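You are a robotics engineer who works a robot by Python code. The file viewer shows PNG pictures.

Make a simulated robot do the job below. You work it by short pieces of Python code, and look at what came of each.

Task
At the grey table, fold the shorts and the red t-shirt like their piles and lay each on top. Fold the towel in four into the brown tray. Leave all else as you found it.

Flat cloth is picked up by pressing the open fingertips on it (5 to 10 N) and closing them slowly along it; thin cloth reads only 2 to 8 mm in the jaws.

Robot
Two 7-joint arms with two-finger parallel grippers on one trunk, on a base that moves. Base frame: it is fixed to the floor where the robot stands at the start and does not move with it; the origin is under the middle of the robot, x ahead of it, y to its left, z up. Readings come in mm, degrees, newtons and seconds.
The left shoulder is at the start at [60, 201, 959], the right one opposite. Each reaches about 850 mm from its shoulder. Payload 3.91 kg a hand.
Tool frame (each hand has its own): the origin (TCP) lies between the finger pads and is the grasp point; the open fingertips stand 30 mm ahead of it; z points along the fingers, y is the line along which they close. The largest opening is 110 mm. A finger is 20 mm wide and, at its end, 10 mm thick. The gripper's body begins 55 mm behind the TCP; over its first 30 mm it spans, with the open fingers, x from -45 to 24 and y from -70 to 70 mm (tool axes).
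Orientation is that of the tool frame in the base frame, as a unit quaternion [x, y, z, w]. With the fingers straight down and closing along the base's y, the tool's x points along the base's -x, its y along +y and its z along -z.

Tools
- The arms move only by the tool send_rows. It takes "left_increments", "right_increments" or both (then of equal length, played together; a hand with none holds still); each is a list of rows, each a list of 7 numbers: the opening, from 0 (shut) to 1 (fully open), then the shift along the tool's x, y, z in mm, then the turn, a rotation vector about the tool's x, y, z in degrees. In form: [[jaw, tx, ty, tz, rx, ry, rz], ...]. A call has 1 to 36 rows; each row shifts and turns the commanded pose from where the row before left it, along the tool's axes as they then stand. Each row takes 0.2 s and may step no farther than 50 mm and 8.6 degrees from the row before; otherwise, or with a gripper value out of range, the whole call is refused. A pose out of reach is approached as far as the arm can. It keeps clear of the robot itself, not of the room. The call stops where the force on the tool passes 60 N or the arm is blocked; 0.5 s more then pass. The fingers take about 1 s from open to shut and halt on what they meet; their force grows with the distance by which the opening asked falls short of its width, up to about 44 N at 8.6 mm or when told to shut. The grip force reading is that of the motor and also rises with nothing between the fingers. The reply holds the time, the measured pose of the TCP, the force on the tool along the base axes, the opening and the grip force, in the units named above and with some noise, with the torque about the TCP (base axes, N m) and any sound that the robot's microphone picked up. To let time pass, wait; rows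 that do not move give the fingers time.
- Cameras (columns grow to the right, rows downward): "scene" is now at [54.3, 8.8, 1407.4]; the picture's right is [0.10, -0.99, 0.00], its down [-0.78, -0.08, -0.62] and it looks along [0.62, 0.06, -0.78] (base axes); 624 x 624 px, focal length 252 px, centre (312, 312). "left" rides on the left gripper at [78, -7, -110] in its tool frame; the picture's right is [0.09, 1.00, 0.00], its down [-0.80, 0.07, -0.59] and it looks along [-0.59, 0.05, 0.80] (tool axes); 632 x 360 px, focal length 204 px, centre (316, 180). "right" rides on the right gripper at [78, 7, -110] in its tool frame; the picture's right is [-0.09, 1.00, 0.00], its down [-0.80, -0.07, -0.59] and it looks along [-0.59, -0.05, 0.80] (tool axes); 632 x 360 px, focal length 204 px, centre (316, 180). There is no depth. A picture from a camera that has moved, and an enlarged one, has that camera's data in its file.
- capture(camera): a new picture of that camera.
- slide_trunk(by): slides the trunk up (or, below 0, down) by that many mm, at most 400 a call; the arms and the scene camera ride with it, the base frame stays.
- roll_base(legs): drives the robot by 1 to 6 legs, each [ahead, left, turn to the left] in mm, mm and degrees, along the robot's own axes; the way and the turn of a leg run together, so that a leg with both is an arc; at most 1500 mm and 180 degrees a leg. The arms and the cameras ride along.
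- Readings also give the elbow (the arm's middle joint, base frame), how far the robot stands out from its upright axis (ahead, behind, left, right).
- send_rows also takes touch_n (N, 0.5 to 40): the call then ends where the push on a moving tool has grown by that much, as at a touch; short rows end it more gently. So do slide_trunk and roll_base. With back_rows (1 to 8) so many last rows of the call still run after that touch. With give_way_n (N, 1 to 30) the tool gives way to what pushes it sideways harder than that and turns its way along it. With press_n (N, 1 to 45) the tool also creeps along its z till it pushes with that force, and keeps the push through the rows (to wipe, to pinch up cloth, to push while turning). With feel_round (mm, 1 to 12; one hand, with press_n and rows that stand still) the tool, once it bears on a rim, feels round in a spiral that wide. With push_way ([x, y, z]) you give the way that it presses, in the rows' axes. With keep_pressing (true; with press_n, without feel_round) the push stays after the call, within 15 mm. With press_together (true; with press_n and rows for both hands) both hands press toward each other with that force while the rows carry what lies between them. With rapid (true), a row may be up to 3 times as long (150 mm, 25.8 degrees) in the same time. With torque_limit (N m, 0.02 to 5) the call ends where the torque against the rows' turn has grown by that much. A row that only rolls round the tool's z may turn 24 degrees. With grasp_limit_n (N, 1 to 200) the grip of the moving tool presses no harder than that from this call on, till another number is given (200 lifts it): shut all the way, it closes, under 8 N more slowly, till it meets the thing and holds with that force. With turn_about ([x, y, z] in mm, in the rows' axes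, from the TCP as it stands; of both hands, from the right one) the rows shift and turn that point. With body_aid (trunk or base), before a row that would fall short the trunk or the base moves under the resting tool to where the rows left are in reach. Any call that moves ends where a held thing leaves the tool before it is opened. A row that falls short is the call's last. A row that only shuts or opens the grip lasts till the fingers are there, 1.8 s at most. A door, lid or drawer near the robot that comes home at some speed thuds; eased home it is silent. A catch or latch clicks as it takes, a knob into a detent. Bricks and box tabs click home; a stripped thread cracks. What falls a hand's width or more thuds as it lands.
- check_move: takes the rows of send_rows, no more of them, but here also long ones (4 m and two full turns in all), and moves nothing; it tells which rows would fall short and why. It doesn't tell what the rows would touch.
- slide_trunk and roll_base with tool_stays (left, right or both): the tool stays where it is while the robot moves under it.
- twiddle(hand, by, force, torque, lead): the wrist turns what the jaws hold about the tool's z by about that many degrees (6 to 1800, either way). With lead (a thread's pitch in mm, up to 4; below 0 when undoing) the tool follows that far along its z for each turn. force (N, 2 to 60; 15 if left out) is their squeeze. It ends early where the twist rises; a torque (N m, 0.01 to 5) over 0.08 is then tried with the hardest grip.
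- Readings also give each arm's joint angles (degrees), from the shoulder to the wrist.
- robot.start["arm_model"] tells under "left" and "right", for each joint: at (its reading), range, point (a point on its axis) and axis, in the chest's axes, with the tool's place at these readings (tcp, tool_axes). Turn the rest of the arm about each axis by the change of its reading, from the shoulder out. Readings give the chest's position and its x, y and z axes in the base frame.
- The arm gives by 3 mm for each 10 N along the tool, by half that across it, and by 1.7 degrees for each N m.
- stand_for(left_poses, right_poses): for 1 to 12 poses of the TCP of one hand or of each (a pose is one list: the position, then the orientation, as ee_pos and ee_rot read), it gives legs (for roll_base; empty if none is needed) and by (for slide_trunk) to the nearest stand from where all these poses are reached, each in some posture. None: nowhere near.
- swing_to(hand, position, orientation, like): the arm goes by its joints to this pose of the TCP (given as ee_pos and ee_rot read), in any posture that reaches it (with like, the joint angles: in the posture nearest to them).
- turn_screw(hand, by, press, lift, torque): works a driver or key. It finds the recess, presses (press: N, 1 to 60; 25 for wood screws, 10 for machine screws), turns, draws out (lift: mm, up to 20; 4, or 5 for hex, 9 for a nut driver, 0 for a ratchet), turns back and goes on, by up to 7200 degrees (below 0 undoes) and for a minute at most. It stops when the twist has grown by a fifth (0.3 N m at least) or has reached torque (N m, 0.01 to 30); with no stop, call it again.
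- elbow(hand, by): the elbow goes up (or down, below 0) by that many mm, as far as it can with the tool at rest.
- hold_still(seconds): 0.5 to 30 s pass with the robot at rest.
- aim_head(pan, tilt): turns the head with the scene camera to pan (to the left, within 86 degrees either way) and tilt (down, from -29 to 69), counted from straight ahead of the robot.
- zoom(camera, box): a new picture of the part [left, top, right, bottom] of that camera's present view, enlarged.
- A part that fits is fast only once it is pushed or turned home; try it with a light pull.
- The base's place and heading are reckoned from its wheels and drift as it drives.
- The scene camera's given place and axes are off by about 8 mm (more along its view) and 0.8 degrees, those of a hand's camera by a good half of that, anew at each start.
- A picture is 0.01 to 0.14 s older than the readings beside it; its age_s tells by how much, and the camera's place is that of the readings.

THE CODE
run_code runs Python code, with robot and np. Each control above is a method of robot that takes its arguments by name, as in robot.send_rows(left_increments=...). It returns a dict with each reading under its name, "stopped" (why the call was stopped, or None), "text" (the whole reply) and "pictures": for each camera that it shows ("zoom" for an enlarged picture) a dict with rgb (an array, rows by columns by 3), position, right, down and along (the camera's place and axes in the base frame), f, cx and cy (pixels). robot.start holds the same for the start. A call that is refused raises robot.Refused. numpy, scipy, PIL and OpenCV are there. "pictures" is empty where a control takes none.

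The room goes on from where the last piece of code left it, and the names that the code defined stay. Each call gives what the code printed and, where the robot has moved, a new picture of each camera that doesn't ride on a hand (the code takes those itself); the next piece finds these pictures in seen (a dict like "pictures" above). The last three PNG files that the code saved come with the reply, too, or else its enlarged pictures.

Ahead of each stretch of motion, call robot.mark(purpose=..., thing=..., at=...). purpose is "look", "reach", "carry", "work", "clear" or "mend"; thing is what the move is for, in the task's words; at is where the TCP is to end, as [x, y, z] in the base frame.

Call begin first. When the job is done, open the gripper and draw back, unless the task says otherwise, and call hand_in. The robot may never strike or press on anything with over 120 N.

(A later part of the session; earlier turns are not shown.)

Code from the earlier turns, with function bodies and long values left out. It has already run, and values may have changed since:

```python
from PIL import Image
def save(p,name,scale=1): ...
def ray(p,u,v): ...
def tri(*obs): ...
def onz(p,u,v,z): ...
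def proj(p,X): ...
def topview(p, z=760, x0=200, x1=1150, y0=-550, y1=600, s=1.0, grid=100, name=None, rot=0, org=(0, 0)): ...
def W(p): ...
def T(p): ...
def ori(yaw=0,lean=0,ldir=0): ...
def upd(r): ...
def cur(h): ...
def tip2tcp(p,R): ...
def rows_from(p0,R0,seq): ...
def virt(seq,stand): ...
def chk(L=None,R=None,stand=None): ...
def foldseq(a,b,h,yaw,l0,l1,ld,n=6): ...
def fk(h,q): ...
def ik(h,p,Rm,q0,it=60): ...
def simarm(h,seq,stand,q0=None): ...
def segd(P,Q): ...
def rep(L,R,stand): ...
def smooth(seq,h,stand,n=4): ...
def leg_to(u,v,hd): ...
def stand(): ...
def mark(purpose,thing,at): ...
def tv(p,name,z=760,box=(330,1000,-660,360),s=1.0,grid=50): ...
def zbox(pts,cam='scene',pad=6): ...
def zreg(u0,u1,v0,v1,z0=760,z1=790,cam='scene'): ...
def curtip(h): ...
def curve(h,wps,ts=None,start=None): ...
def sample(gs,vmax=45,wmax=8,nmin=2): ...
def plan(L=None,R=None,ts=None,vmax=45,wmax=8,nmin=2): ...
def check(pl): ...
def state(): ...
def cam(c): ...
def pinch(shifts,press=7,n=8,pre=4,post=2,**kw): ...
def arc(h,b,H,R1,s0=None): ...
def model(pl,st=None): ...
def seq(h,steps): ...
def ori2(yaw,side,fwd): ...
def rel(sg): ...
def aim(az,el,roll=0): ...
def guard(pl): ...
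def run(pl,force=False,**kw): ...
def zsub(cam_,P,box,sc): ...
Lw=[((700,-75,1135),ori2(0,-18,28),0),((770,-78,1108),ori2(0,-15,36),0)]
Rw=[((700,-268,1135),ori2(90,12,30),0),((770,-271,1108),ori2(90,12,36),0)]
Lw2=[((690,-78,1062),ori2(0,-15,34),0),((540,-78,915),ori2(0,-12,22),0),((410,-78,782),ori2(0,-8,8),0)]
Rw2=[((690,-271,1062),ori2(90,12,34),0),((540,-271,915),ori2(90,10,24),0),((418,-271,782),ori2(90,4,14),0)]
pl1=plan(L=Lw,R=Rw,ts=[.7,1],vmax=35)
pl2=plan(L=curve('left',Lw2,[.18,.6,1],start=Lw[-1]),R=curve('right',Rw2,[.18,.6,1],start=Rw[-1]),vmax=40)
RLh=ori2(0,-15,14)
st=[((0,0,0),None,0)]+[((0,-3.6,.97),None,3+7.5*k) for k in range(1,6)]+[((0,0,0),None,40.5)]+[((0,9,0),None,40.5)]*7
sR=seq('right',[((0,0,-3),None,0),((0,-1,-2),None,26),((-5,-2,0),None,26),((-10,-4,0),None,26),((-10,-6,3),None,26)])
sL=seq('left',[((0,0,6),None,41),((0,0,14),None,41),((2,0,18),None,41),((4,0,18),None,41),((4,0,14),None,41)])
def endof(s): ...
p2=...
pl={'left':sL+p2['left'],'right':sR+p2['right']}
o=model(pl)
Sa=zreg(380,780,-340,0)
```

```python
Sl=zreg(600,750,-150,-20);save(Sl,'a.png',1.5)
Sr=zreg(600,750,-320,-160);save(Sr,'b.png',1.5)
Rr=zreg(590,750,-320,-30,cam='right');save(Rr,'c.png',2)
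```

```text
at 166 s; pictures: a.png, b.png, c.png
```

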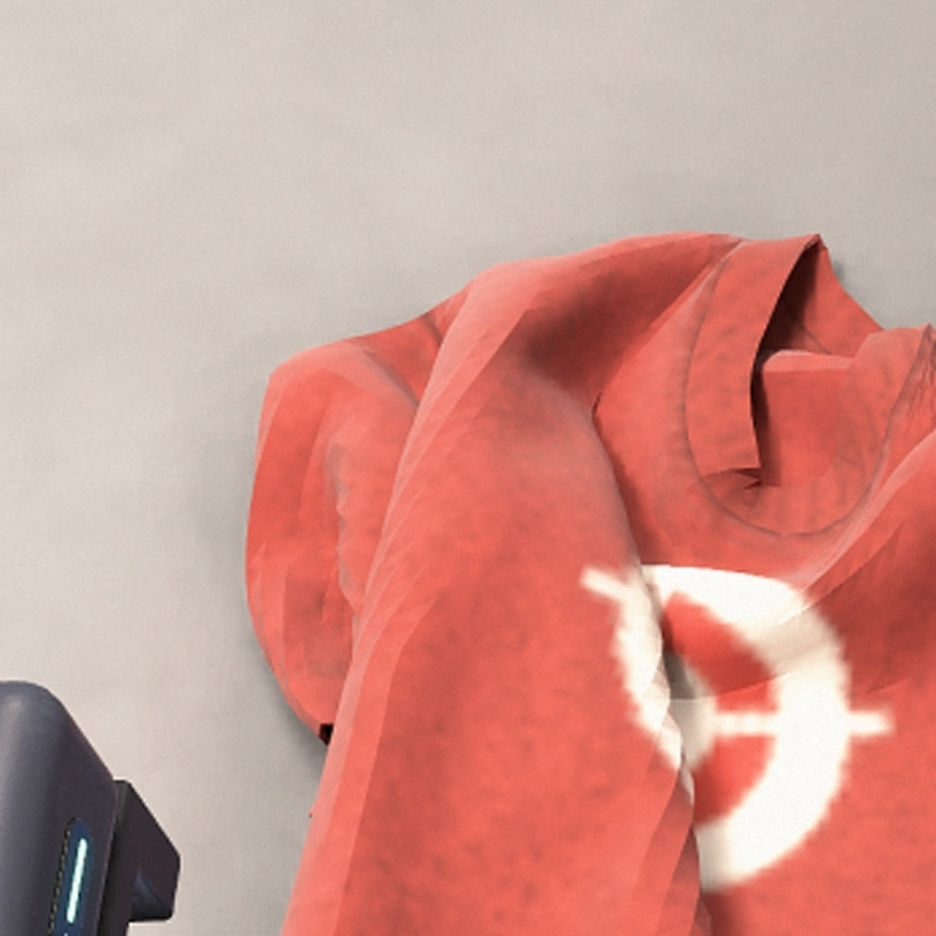

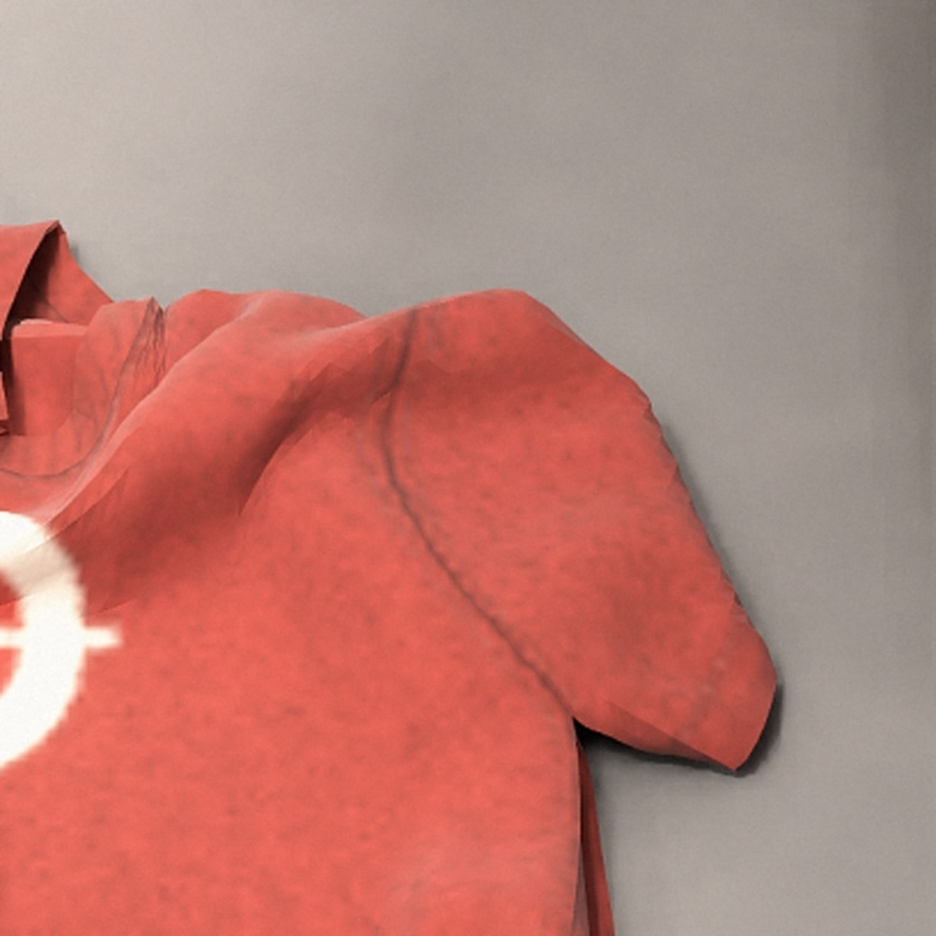

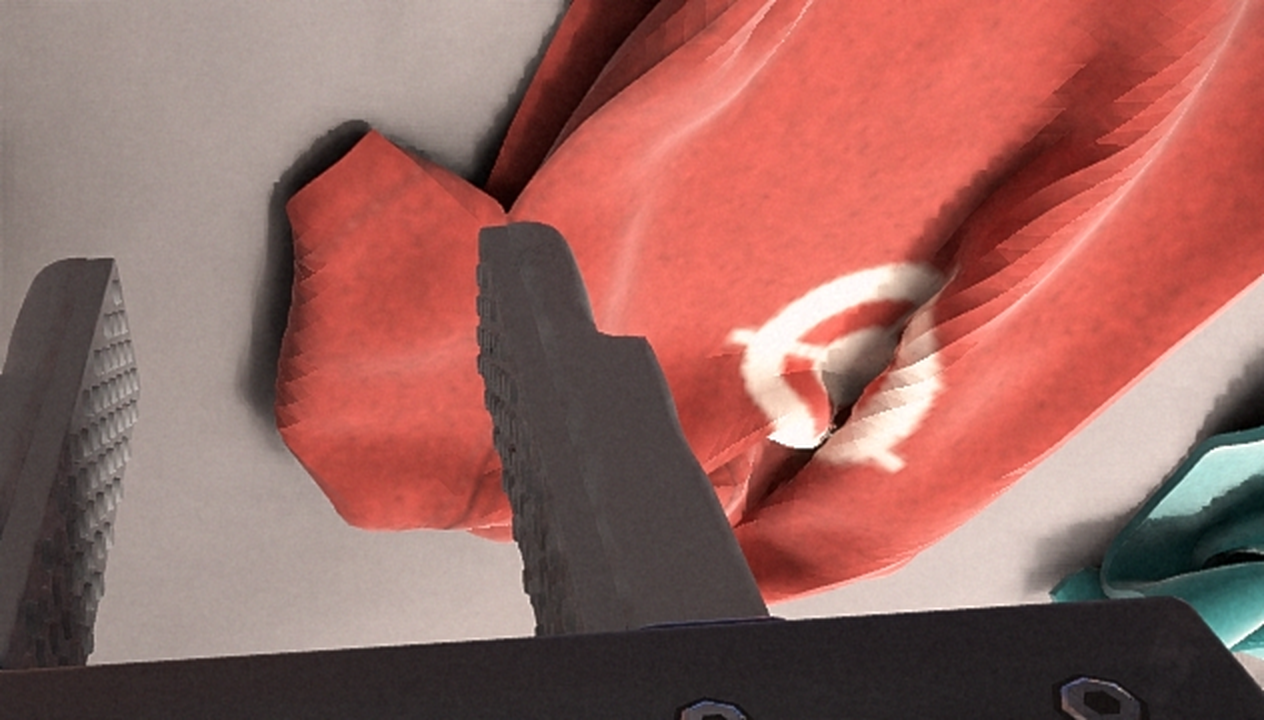

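```python
RLi=ori2(-90,-12,0);RRi=ori2(90,12,0)
pl=plan(L=[((640,-55,860),ori2(-70,-12,0),42),((702,-72,818),RLi,42)],R=[((680,-270,865),ori2(75,12,2),42),((712,-232,818),RRi,42)],ts=[.75,1],vmax=35)
print(len(pl['left']),check(pl));model(pl)
mark('reach','the red t-shirt',(702,-66,797))
run(pl)
Lc=zreg(600,760,-150,-20,cam='left');Rc=zreg(600,760,-320,-160,cam='right');save(Lc,'a.png',2);save(Rc,'b.png',2)
```

```text
13 every row is in reach
left ikerr 0 min elbow v 84 min wrist v -23 q end [-10.6  51.    1.2  69.4 -10.   61.6 -73.5]
right ikerr 0 min elbow v -434 min wrist v -406 q end [-12.8  52.1  -5.6  66.6  -4.   63.  -79. ]
["left joints allow a turn about the tool's z of: [120.0, -280.0]", "right joints allow a turn about the tool's z of: [280.0, -110.0]", 'stops so far: 1']
left tip [702.5 -72.7 816.9] dir [-0.0, -0.2, -0.98] w 40.9 gf 0.0 F [0.2 0.  0.1] elbow [ 440.1   88.2 1178. ] q [-10.2, 50.4, 2.6, 70.5, -11.5, 61.3, -72.2]
right tip [ 712.6 -232.2  818.1] dir [0.0, 0.21, -0.98] w 43.5 gf 0.1 F [0.9 0.3 0.3] elbow [ 437.2 -362.6 1180. ] q [-13.0, 51.1, -5.8, 68.0, -3.9, 62.2, -79.1]
t 168.9 stand [121.6, -143.6, -0.2, 1.2]
at 169 s; pictures: scene, a.png, b.png
```

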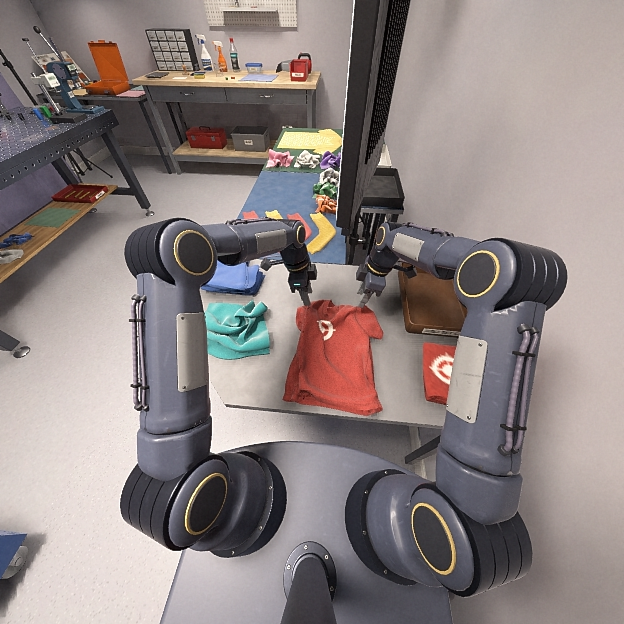

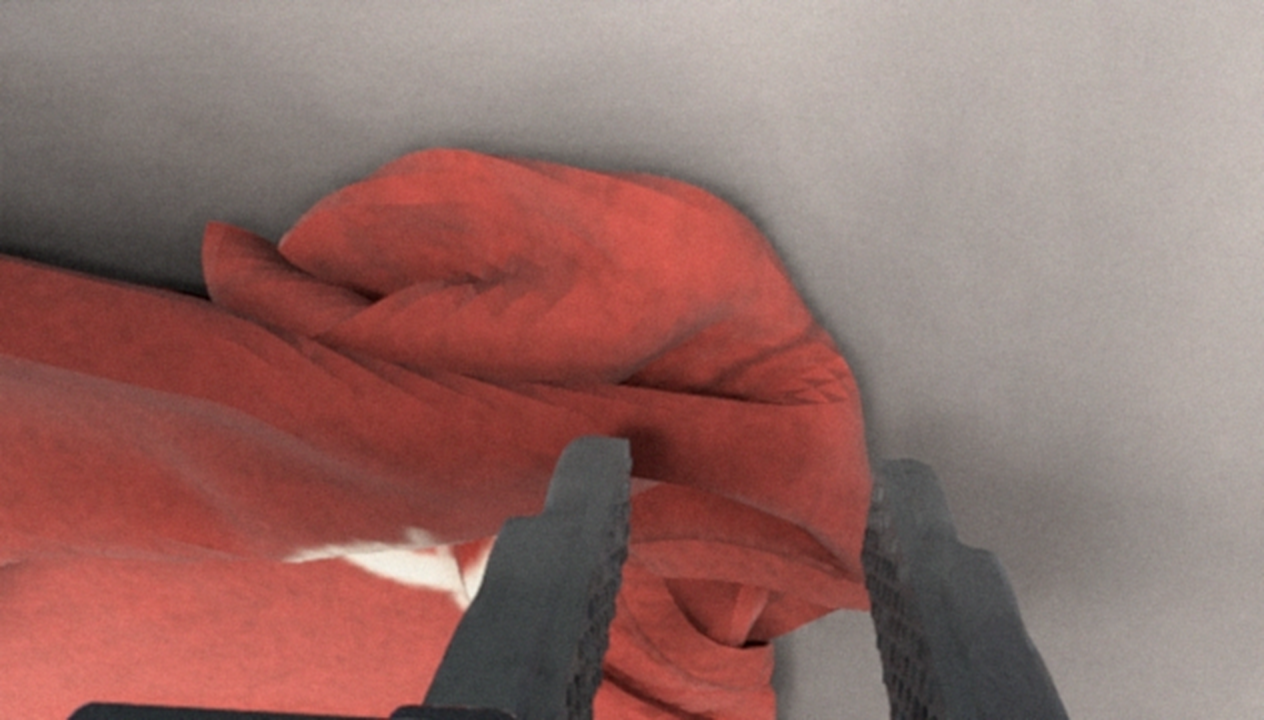

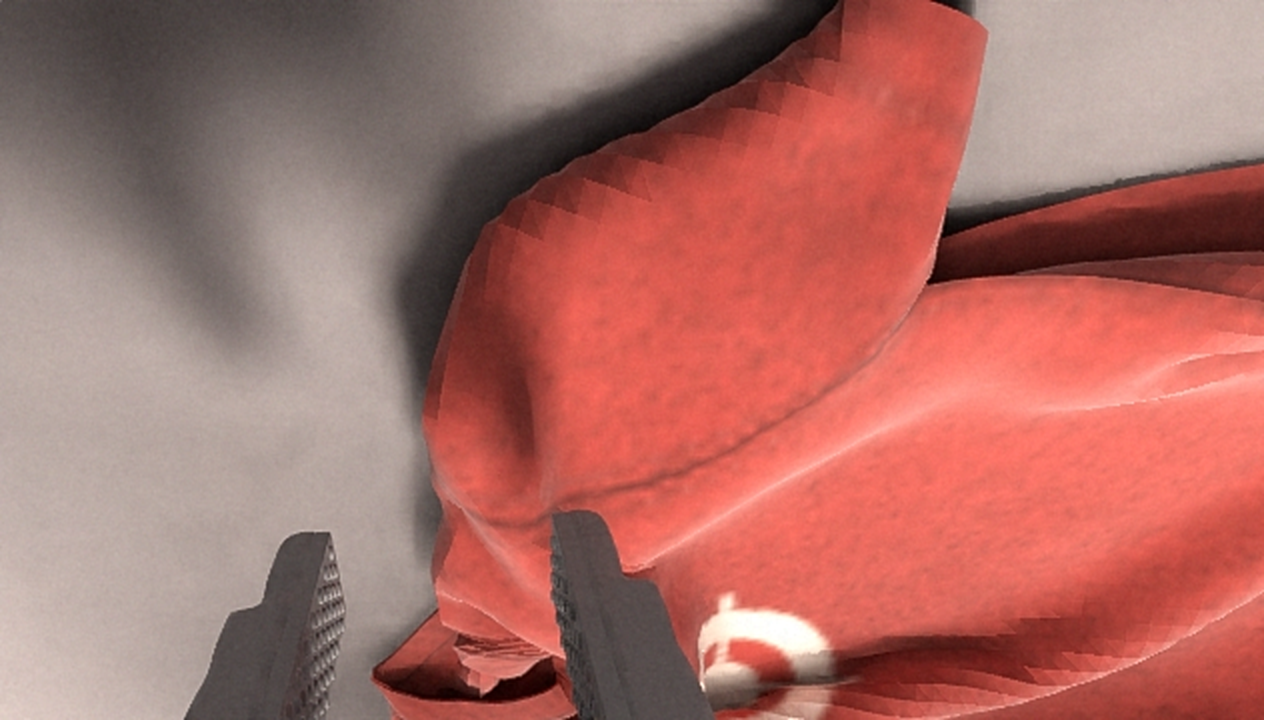

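```python
for n,o in dict(L=[(Lc,812/2,335/2),(Sl,432/1.5,313/1.5)],R=[(Rc,455/2,503/2),(Sr,413/1.5,308/1.5)],Rarmpit=[(Rc,930/2,283/2),(Sr,575/1.5,718/1.5)],Rsl=[(Rc,987/2,35/2),(Sr,738/1.5,770/1.5)],neckL=[(Rc,374/2,678/2),(Sr,58/1.5,221/1.5)]).items():
    x,e=tri(*o);print(n,T(x),e)
```

```text
L [713.4 -65.1 768.6] [3.6, 3.6]
R [ 709.9 -228.6  788. ] [0.7, 0.7]
Rarmpit [ 607.3 -263.8  774.4] [0.3, 0.3]
Rsl [ 605.9 -301.8  760.9] [0.0, 0.0]
neckL [ 744.5 -145.7  769.9] [0.1, 0.1]
at 169 s; pictures: none, as the robot has not moved
```

```python
mark('reach','the red t-shirt',(705,-56,794))
run(plan(L=[((705,-60,795),RLi,36),((705,-62,776),RLi,36)],R=[((704,-231,800),RRi,38),((704,-230,776),RRi,38)],ts=[.6,1],vmax=14),quiet=True)
r=run(plan(L=[((705,-62,758),RLi,36)],R=[((704,-230,758),RRi,38)],vmax=5),touch_n=4)
mark('work','the red t-shirt',(705,-56,794))
r=pinch({'left':(0,0,0),'right':(0,0,0)},press=6,n=6,pre=3,post=3)
Lc=zreg(600,760,-150,-20,cam='left');Rc=zreg(600,760,-320,-160,cam='right');save(Lc,'a.png',1.5);save(Rc,'b.png',1.5)
```

```text
["left joints allow a turn about the tool's z of: [120.0, -280.0]", "right joints allow a turn about the tool's z of: [290.0, -120.0]", 'stops so far: 1']
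STOPPED stopped in row 5 (right hand): the force on the tool changed by as much as was asked; the commanded pose now lies on the row's line, as far along as the tool got
["left joints allow a turn about the tool's z of: [120.0, -280.0]", "right joints allow a turn about the tool's z of: [290.0, -120.0]", 'stops so far: 1', "stopped in row 5 (right hand): the force on the tool changed by as much as was asked; the commanded pose now lies on the row's line, as far along as the tool got"]
left tip [704.6 -62.4 765.8] dir [-0.0, -0.2, -0.98] w 34.8 gf 0.0 F [ 0.4 -0.1  1.6] elbow [ 456.8   92.4 1157. ] q [-7.3, 54.4, 2.3, 72.2, -12.2, 55.3, -73.9]
right tip [ 703.9 -230.1  766.3] dir [-0.0, 0.21, -0.98] w 38.6 gf 0.1 F [-0.1  0.5  2. ] elbow [ 450.5 -361.3 1163. ] q [-11.4, 54.4, -5.4, 72.1, -4.4, 55.0, -79.9]
t 171.9 stand [121.6, -143.6, -0.2, 1.2]
["left joints allow a turn about the tool's z of: [120.0, -280.0]", "right joints allow a turn about the tool's z of: [290.0, -120.0]", 'stops so far: 1']
left tip [704.8 -62.7 765.2] dir [0.0, -0.2, -0.98] w 2.6 gf 44.0 F [-0.2  0.2  6.1] elbow [ 456.4   91.5 1157. ] q [-7.4, 54.5, 2.2, 72.2, -12.3, 55.0, -73.7]
right tip [ 704.  -229.3  765.6] dir [-0.0, 0.2, -0.98] w 2.6 gf 38.6 F [ 0.9 -0.   6.2] elbow [ 450.9 -360.4 1163. ] q [-11.6, 54.6, -5.5, 72.0, -4.6, 54.8, -79.6]
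t 175.4 stand [121.6, -143.6, -0.2, 1.3]
at 175 s; pictures: scene, a.png, b.png
```

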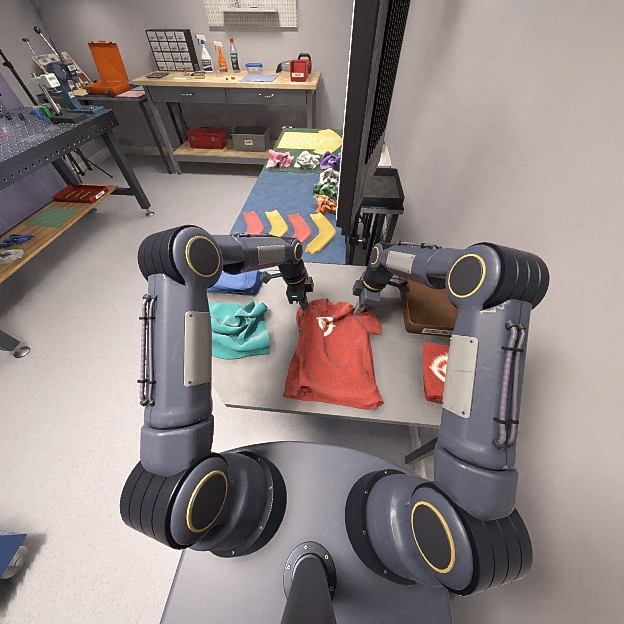

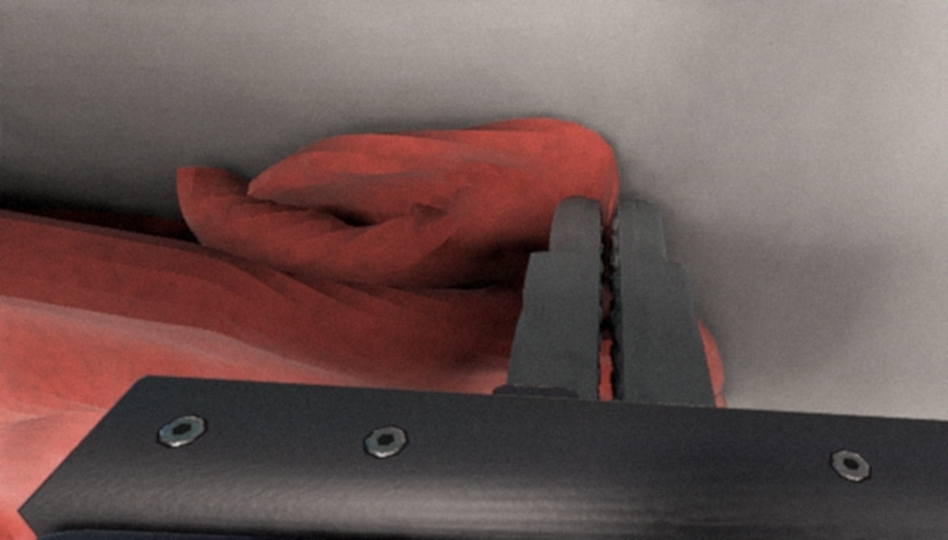

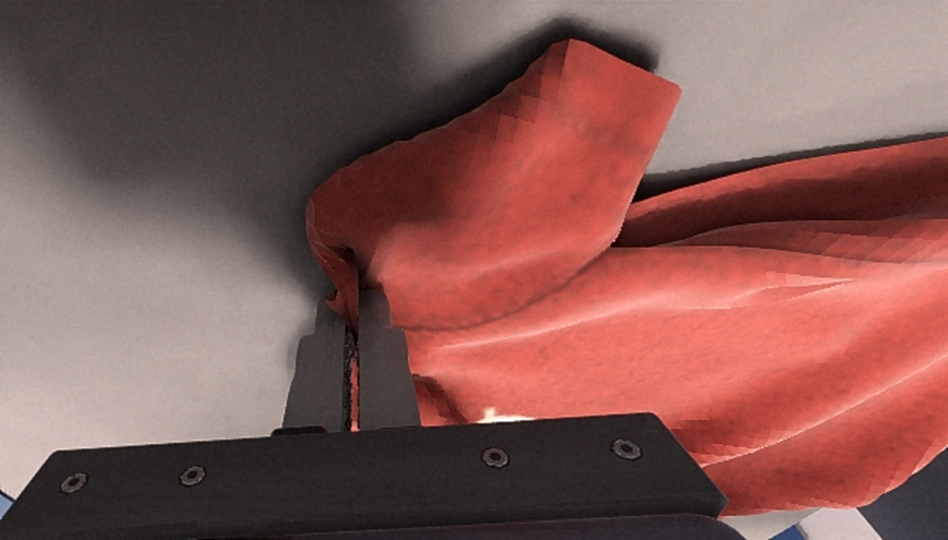

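```python
pl=plan(L=[((690,-58,830),RLi,0),((590,-62,980),RLi,0),((480,-66,1125),ori2(-90,-12,5),0)],R=[((690,-250,830),RRi,0),((590,-272,980),RRi,0),((480,-284,1125),ori2(90,12,5),0)],ts=[.15,.55,1],vmax=35)
print(len(pl['left']),check(pl));model(pl)
mark('work','the red t-shirt',(478,-60,1154))
run(pl)
Sa=zreg(450,520,-400,60,z0=760,z1=1150);save(Sa,'a.png',1.5)
save(cam('right'),'b.png',1.5);save(cam('left'),'c.png',1.5)
```

```text
14 every row is in reach
left ikerr 0 min elbow v 92 min wrist v -17 q end [-26.7   5.9  10.4  82.7 -10.4  92.4 -54.4]
right ikerr 0 min elbow v -459 min wrist v -333 q end [-28.6   1.2  -0.9  83.9  -9.3  94.4 -64.6]
["left joints allow a turn about the tool's z of: [120.0, -220.0]", "right joints allow a turn about the tool's z of: [230.0, -100.0]", 'stops so far: 1']
left tip [ 480.   -65.6 1123.4] dir [0.08, -0.21, -0.97] w 2.6 gf 44.0 F [ 0.3 -0.6 -0.2] elbow [ 212.3  161.9 1281. ] q [-25.5, 5.3, 12.1, 83.5, -10.3, 92.1, -53.7]
right tip [ 480.1 -284.2 1122.8] dir [0.08, 0.21, -0.97] w 2.6 gf 38.5 F [0.3 0.4 0.4] elbow [ 182.8 -458.8 1278. ] q [-26.2, 0.5, 1.6, 84.7, -9.4, 94.2, -64.3]
t 178.7 stand [121.6, -143.6, -0.2, 1.2]
at 181 s; pictures: scene, a.png, b.png, c.png
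```

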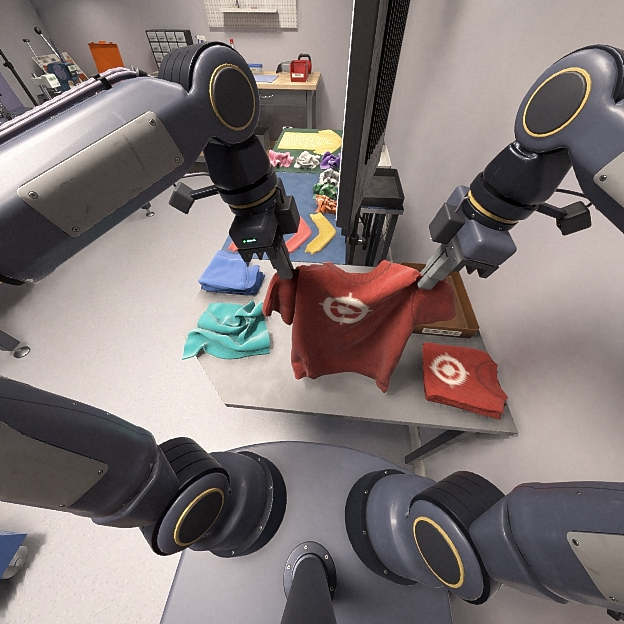

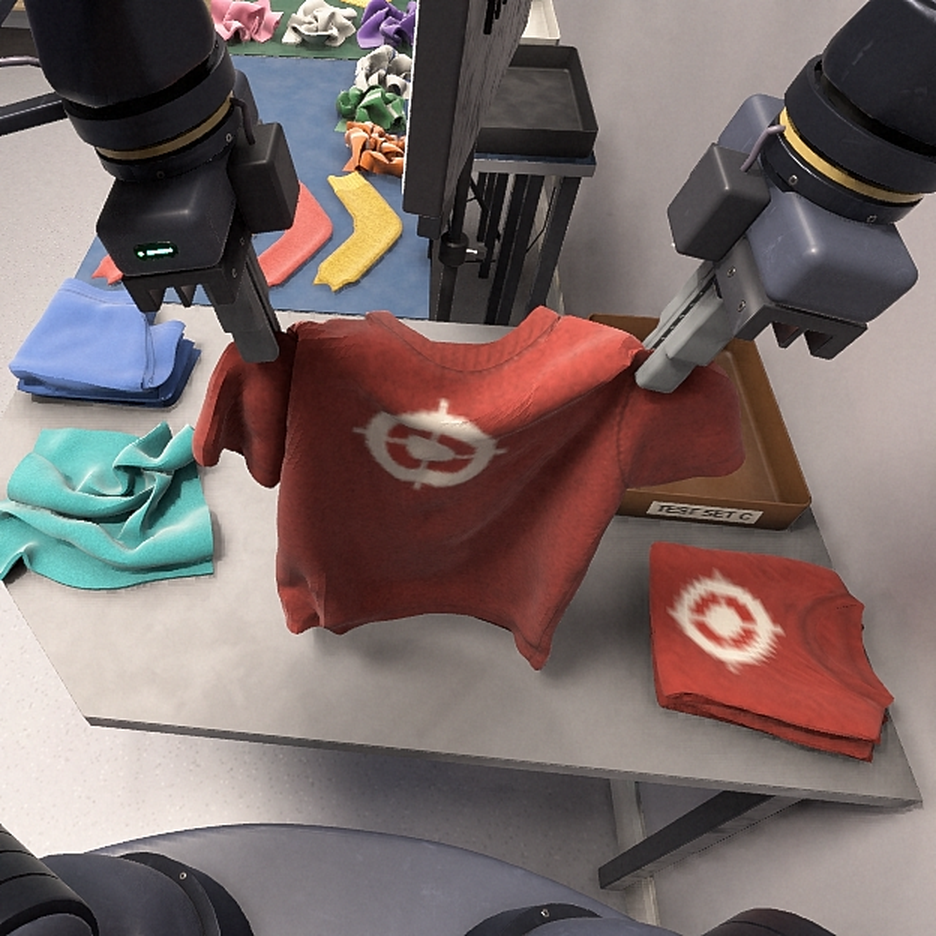

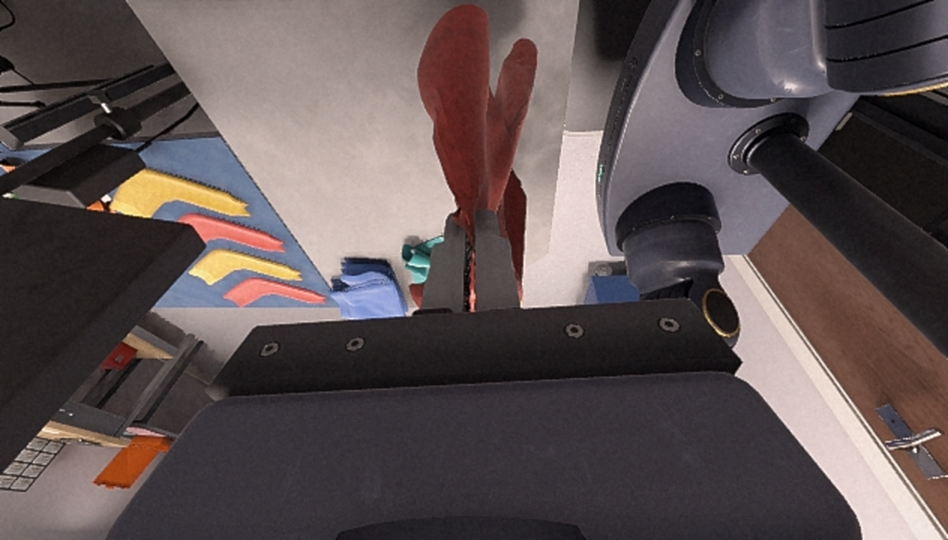

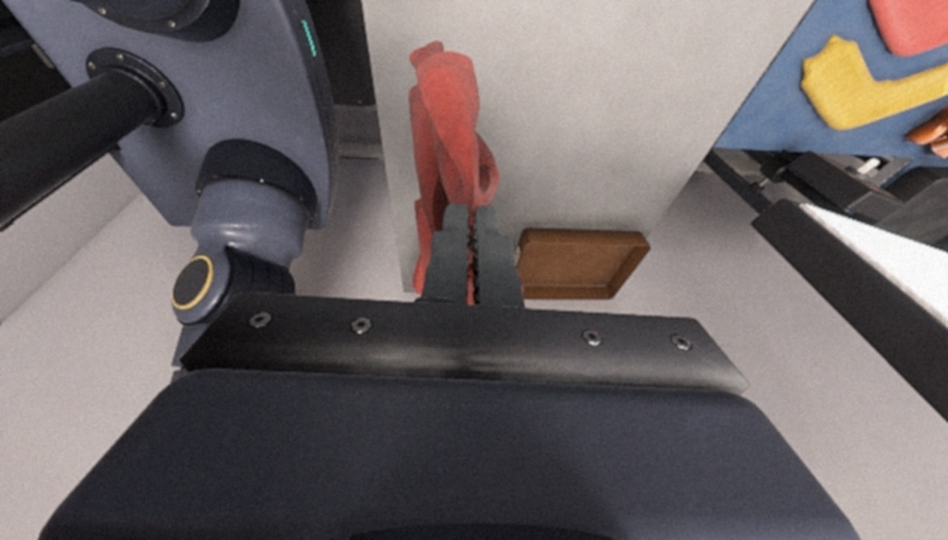

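```python
B1=zsub('scene',Sa,(170,310,350,500),1.5);save(B1,'a.png',1.3)
B2=zsub('scene',Sa,(600,320,780,510),1.5);save(B2,'b.png',1.3)
B3=robot.zoom(camera='right',box=[250,0,390,150])['pictures']['zoom'];B4=robot.zoom(camera='left',box=[240,10,380,160])['pictures']['zoom']
Image.fromarray(np.vstack([B3['rgb'],B4['rgb']])).resize((948,1080),Image.LANCZOS).save('c.png')
```

```text
at 181 s; pictures: a.png, b.png, c.png
```

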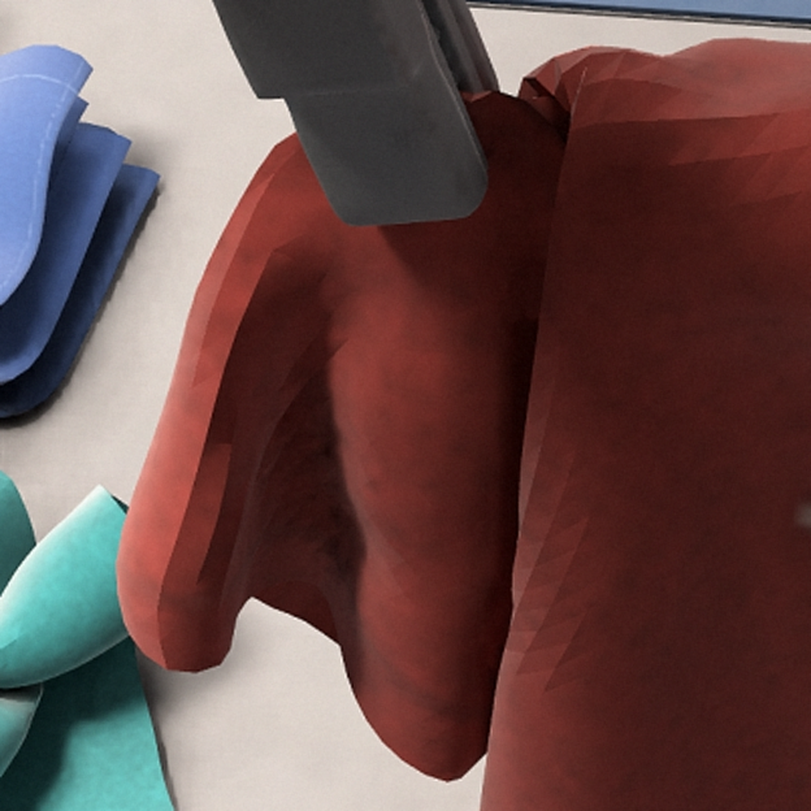

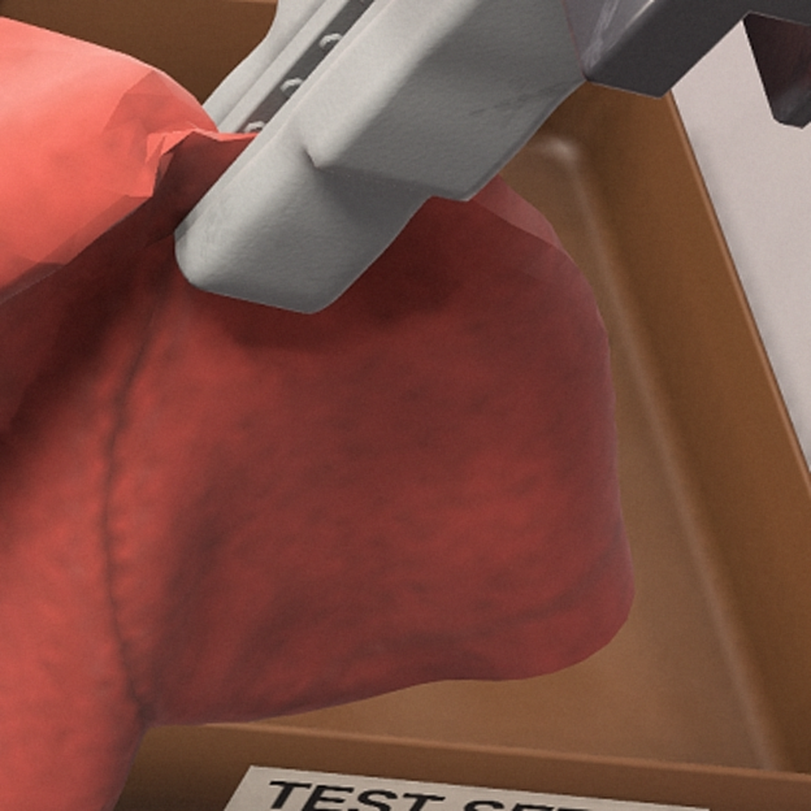

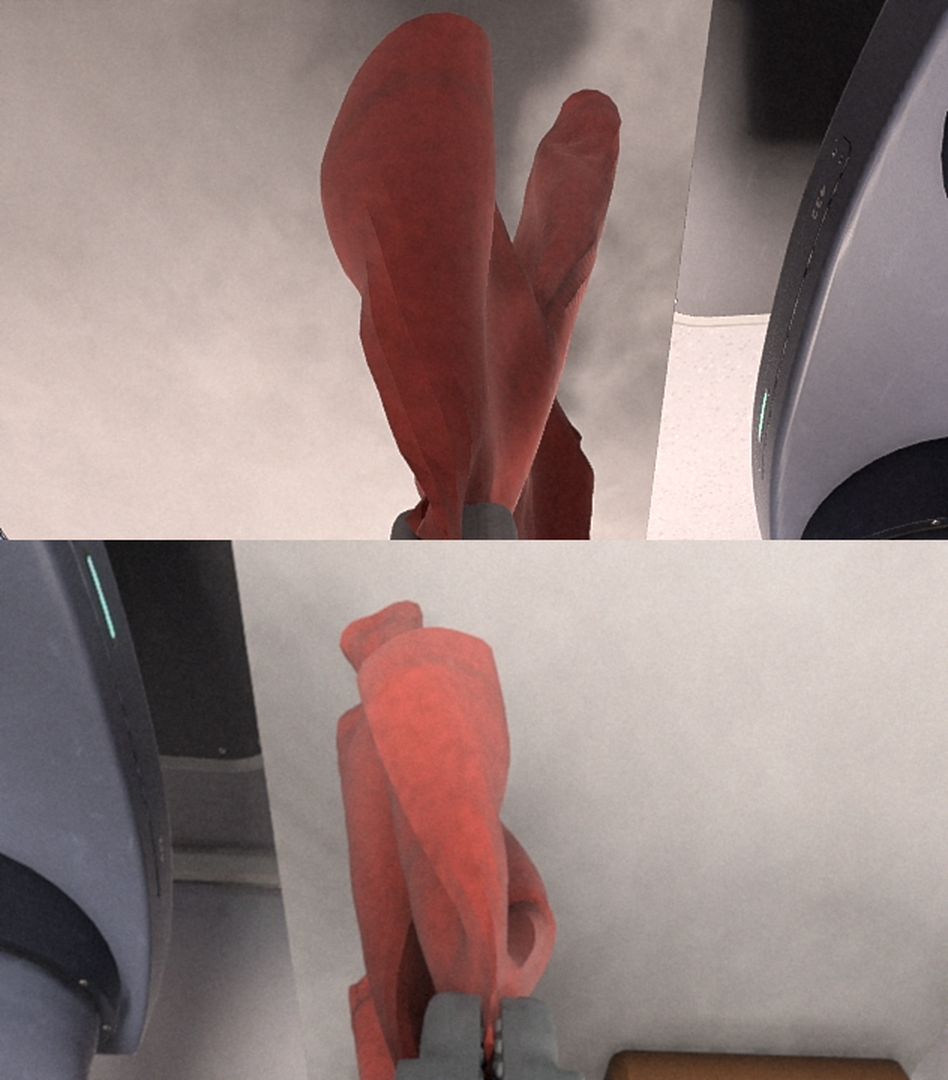

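```python
Lw=[((400,-60,1122),ori2(-90,-10,0),0),((358,-59,1108),ori2(-90,-10,-3),0)]
Rw=[((400,-288,1122),ori2(90,10,0),0),((358,-289,1108),ori2(90,10,-3),0)]
Lw2=[((435,-59,1068),ori2(-90,-10,-3),0),((600,-59,915),ori2(-90,-8,-3),0),((738,-59,778),ori2(-90,-8,-3),0)]
Rw2=[((435,-289,1068),ori2(90,10,-3),0),((600,-289,915),ori2(90,8,-3),0),((738,-289,778),ori2(90,8,-3),0)]
pl1=plan(L=Lw,R=Rw,ts=[.65,1],vmax=28)
pl2=plan(L=curve('left',Lw2,[.17,.6,1],start=Lw[-1]),R=curve('right',Rw2,[.17,.6,1],start=Rw[-1]),vmax=38)
pl={h:pl1[h]+pl2[h] for h in pl1}
print(len(pl['left']),check(pl));o=model(pl);print([int(x[2][1,1]) for x in o['right']])
mark('work','the red t-shirt',(740,-55,808))
run(pl)
Sa=zreg(380,790,-380,30);save(Sa,'a.png',1.5);tv(Sa,'b.png',z=768,box=(360,800,-390,40),s=2.2,grid=20)
```

```text
21 every row is in reach
left ikerr 0 min elbow v 70 min wrist v -26 q end [ -8.3  62.1   2.2  54.6 -14.3  69.  -73.8]
right ikerr 0 min elbow v -492 min wrist v -332 q end [ -6.9  59.5  -6.1  56.2  -7.   68.5 -83. ]
[-462, -469, -475, -482, -489, -492, -486, -475, -464, -454, -444, -434, -425, -416, -407, -400, -393, -387, -381, -375, -372]
["left joints allow a turn about the tool's z of: [110.0, -270.0]", "right joints allow a turn about the tool's z of: [280.0, -100.0]", 'stops so far: 1']
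left tip [738.5 -57.7 777.8] dir [-0.05, -0.13, -0.99] w 2.6 gf 44.1 F [0.  0.  0.2] elbow [ 475.7   72.1 1130. ] q [-8.7, 60.9, 1.9, 56.5, -14.5, 68.1, -73.1]
right tip [ 738.3 -288.1  777.9] dir [-0.05, 0.14, -0.99] w 2.6 gf 39.2 F [ 0.3 -0.1  0.3] elbow [ 466.4 -372.9 1139. ] q [-7.2, 58.3, -6.2, 58.1, -7.0, 67.4, -83.3]
t 185.9 stand [121.6, -143.6, -0.2, 1.6]
at 186 s; pictures: scene, a.png, b.png
```

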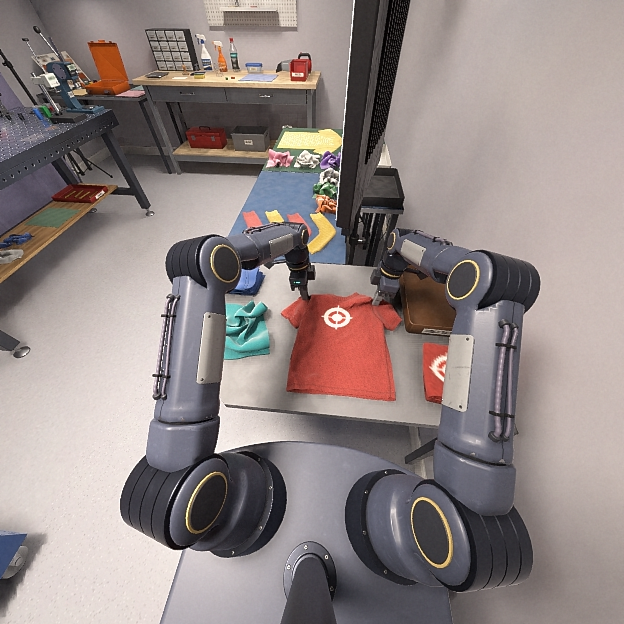

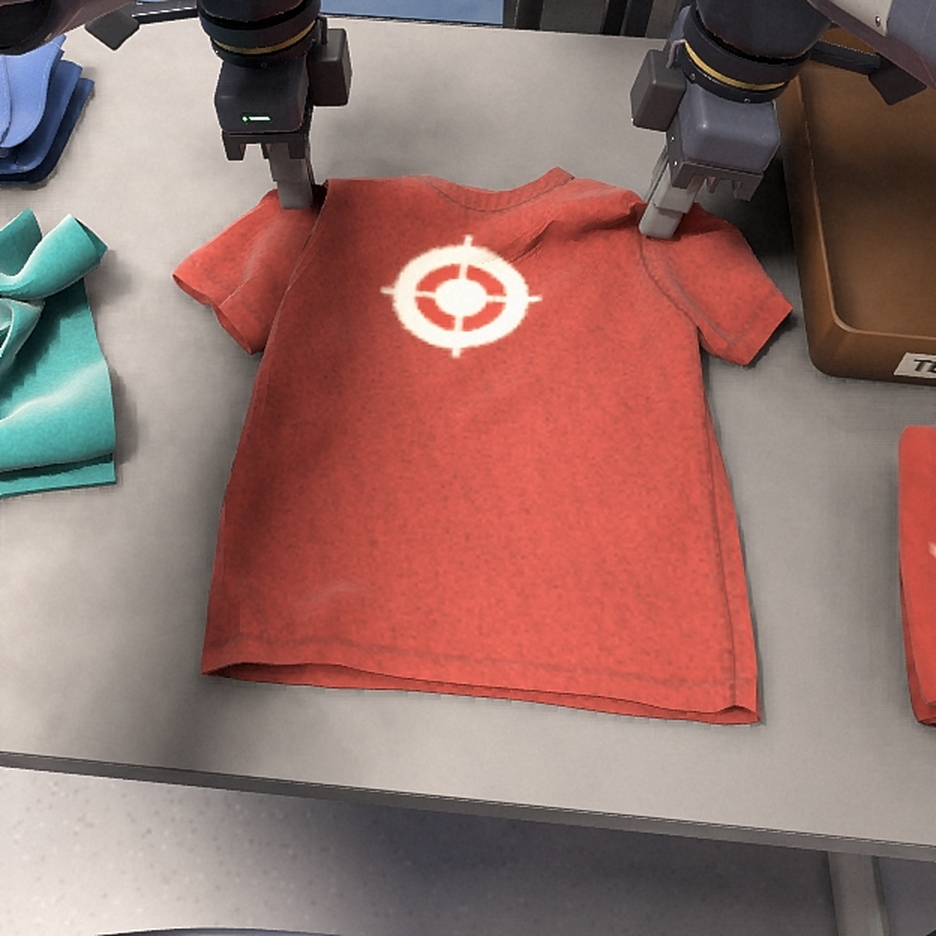

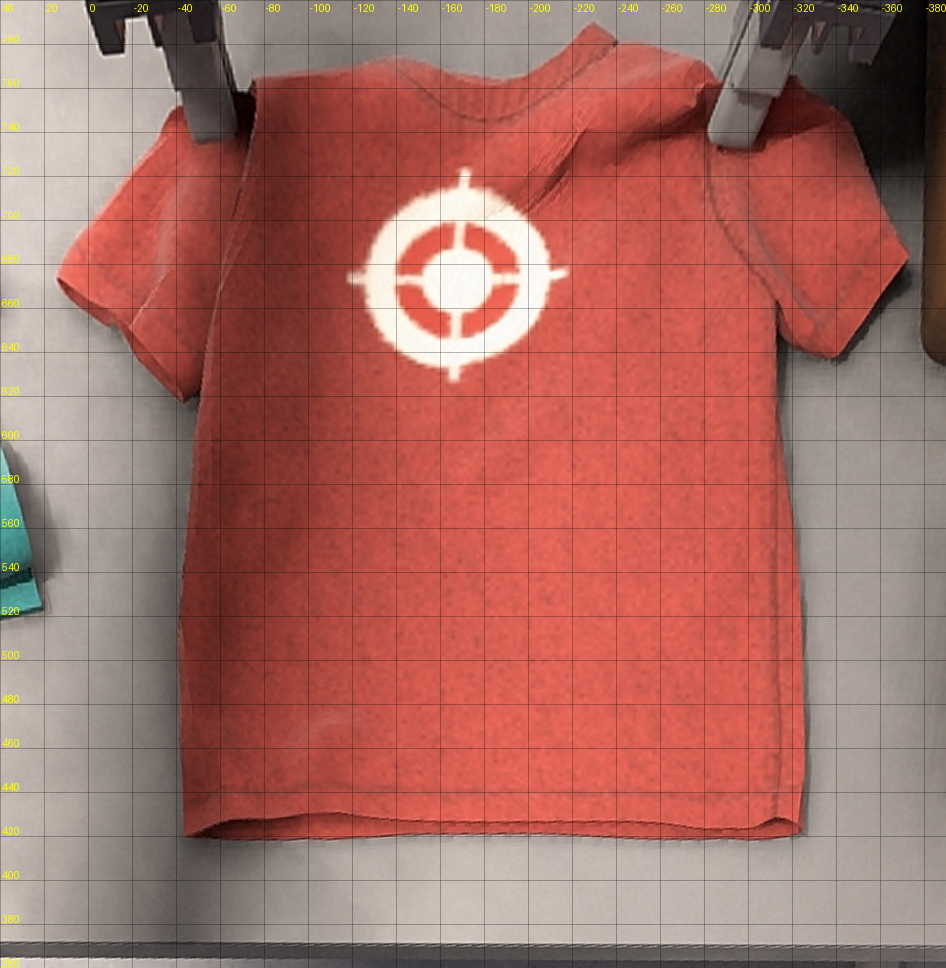

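```python
RLj=ori2(-90,-8,0);RRj=ori2(90,8,0)
mark('work','the red t-shirt',(750,-32,795))
r=run(plan(L=[((739,-58,759),RLj,0)],R=[((739,-288,759),RRj,0)],vmax=5),touch_n=3,quiet=True)
print(curtip('left')[0],curtip('right')[0])
op=[((0,0,0),None,0)]*2+[((3.5,0,0),None,3+7*k) for k in range(1,5)]+[((0,0,0),None,31)]
r=run({'left':seq('left',op+[((0,7,0),None,31)]*4),'right':seq('right',op+[((0,-1,0),None,31)]*4)},press_n=4)
mark('clear','the red t-shirt',(700,-300,890))
run(plan(L=[((752,-30,800),RLj,36),((640,-10,880),ori2(-50,-12,0),46)],R=[((752,-293,800),RRj,36),((715,-330,870),ori2(55,12,0),46)],ts=[.2,1],vmax=35))
Sa=zreg(380,790,-380,30);save(Sa,'a.png',1.5);tv(Sa,'b.png',z=766,box=(360,800,-390,40),s=2.2,grid=20)
```

```text
STOPPED stopped in row 5 (left hand): the force on the tool changed by as much as was asked; the commanded pose now lies on the row's line, as far along as the tool got
["left joints allow a turn about the tool's z of: [110.0, -280.0]", "right joints allow a turn about the tool's z of: [280.0, -100.0]", 'stops so far: 1', "stopped in row 5 (left hand): the force on the tool changed by as much as was asked; the commanded pose now lies on the row's line, as far along as the tool got"]
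[738.3 -58.5 765.6] [ 739.2 -287.6  765.8]
["left joints allow a turn about the tool's z of: [110.0, -280.0]", "right joints allow a turn about the tool's z of: [280.0, -100.0]", 'stops so far: 1']
left tip [753.2 -33.  763.8] dir [-0.01, -0.15, -0.99] w 31.3 gf 0.0 F [ 0.6 -2.8  5.9] elbow [ 479.3   86.8 1121. ] q [-5.4, 61.5, 2.3, 56.2, -14.9, 64.9, -76.6]
right tip [ 752.9 -289.7  765. ] dir [-0.02, 0.14, -0.99] w 30.7 gf 0.0 F [0.3 2.5 4.4] elbow [ 474.  -372.6 1127. ] q [-6.2, 60.6, -5.9, 55.9, -7.3, 65.3, -83.9]
t 190.2 stand [121.6, -143.6, -0.2, 1.6]
["left joints allow a turn about the tool's z of: [160.0, -260.0]", "right joints allow a turn about the tool's z of: [250.0, -130.0]", 'stops so far: 1']
left tip [639.2  -9.  876.3] dir [0.0, -0.2, -0.98] w 45.5 gf 0.0 F [ 0.2 -0.1  0. ] elbow [ 364.8  120.7 1239. ] q [-11.5, 33.1, -4.3, 86.0, -7.0, 62.0, -38.6]
right tip [ 714.4 -331.5  868.4] dir [0.01, 0.2, -0.98] w 46.7 gf 0.1 F [0.4 0.6 0.4] elbow [ 414.8 -397.9 1199. ] q [-7.9, 44.2, -11.3, 65.2, -0.4, 70.6, -55.5]
t 192.8 stand [121.6, -143.6, -0.2, 1.6]
at 193 s; pictures: scene, a.png, b.png
```

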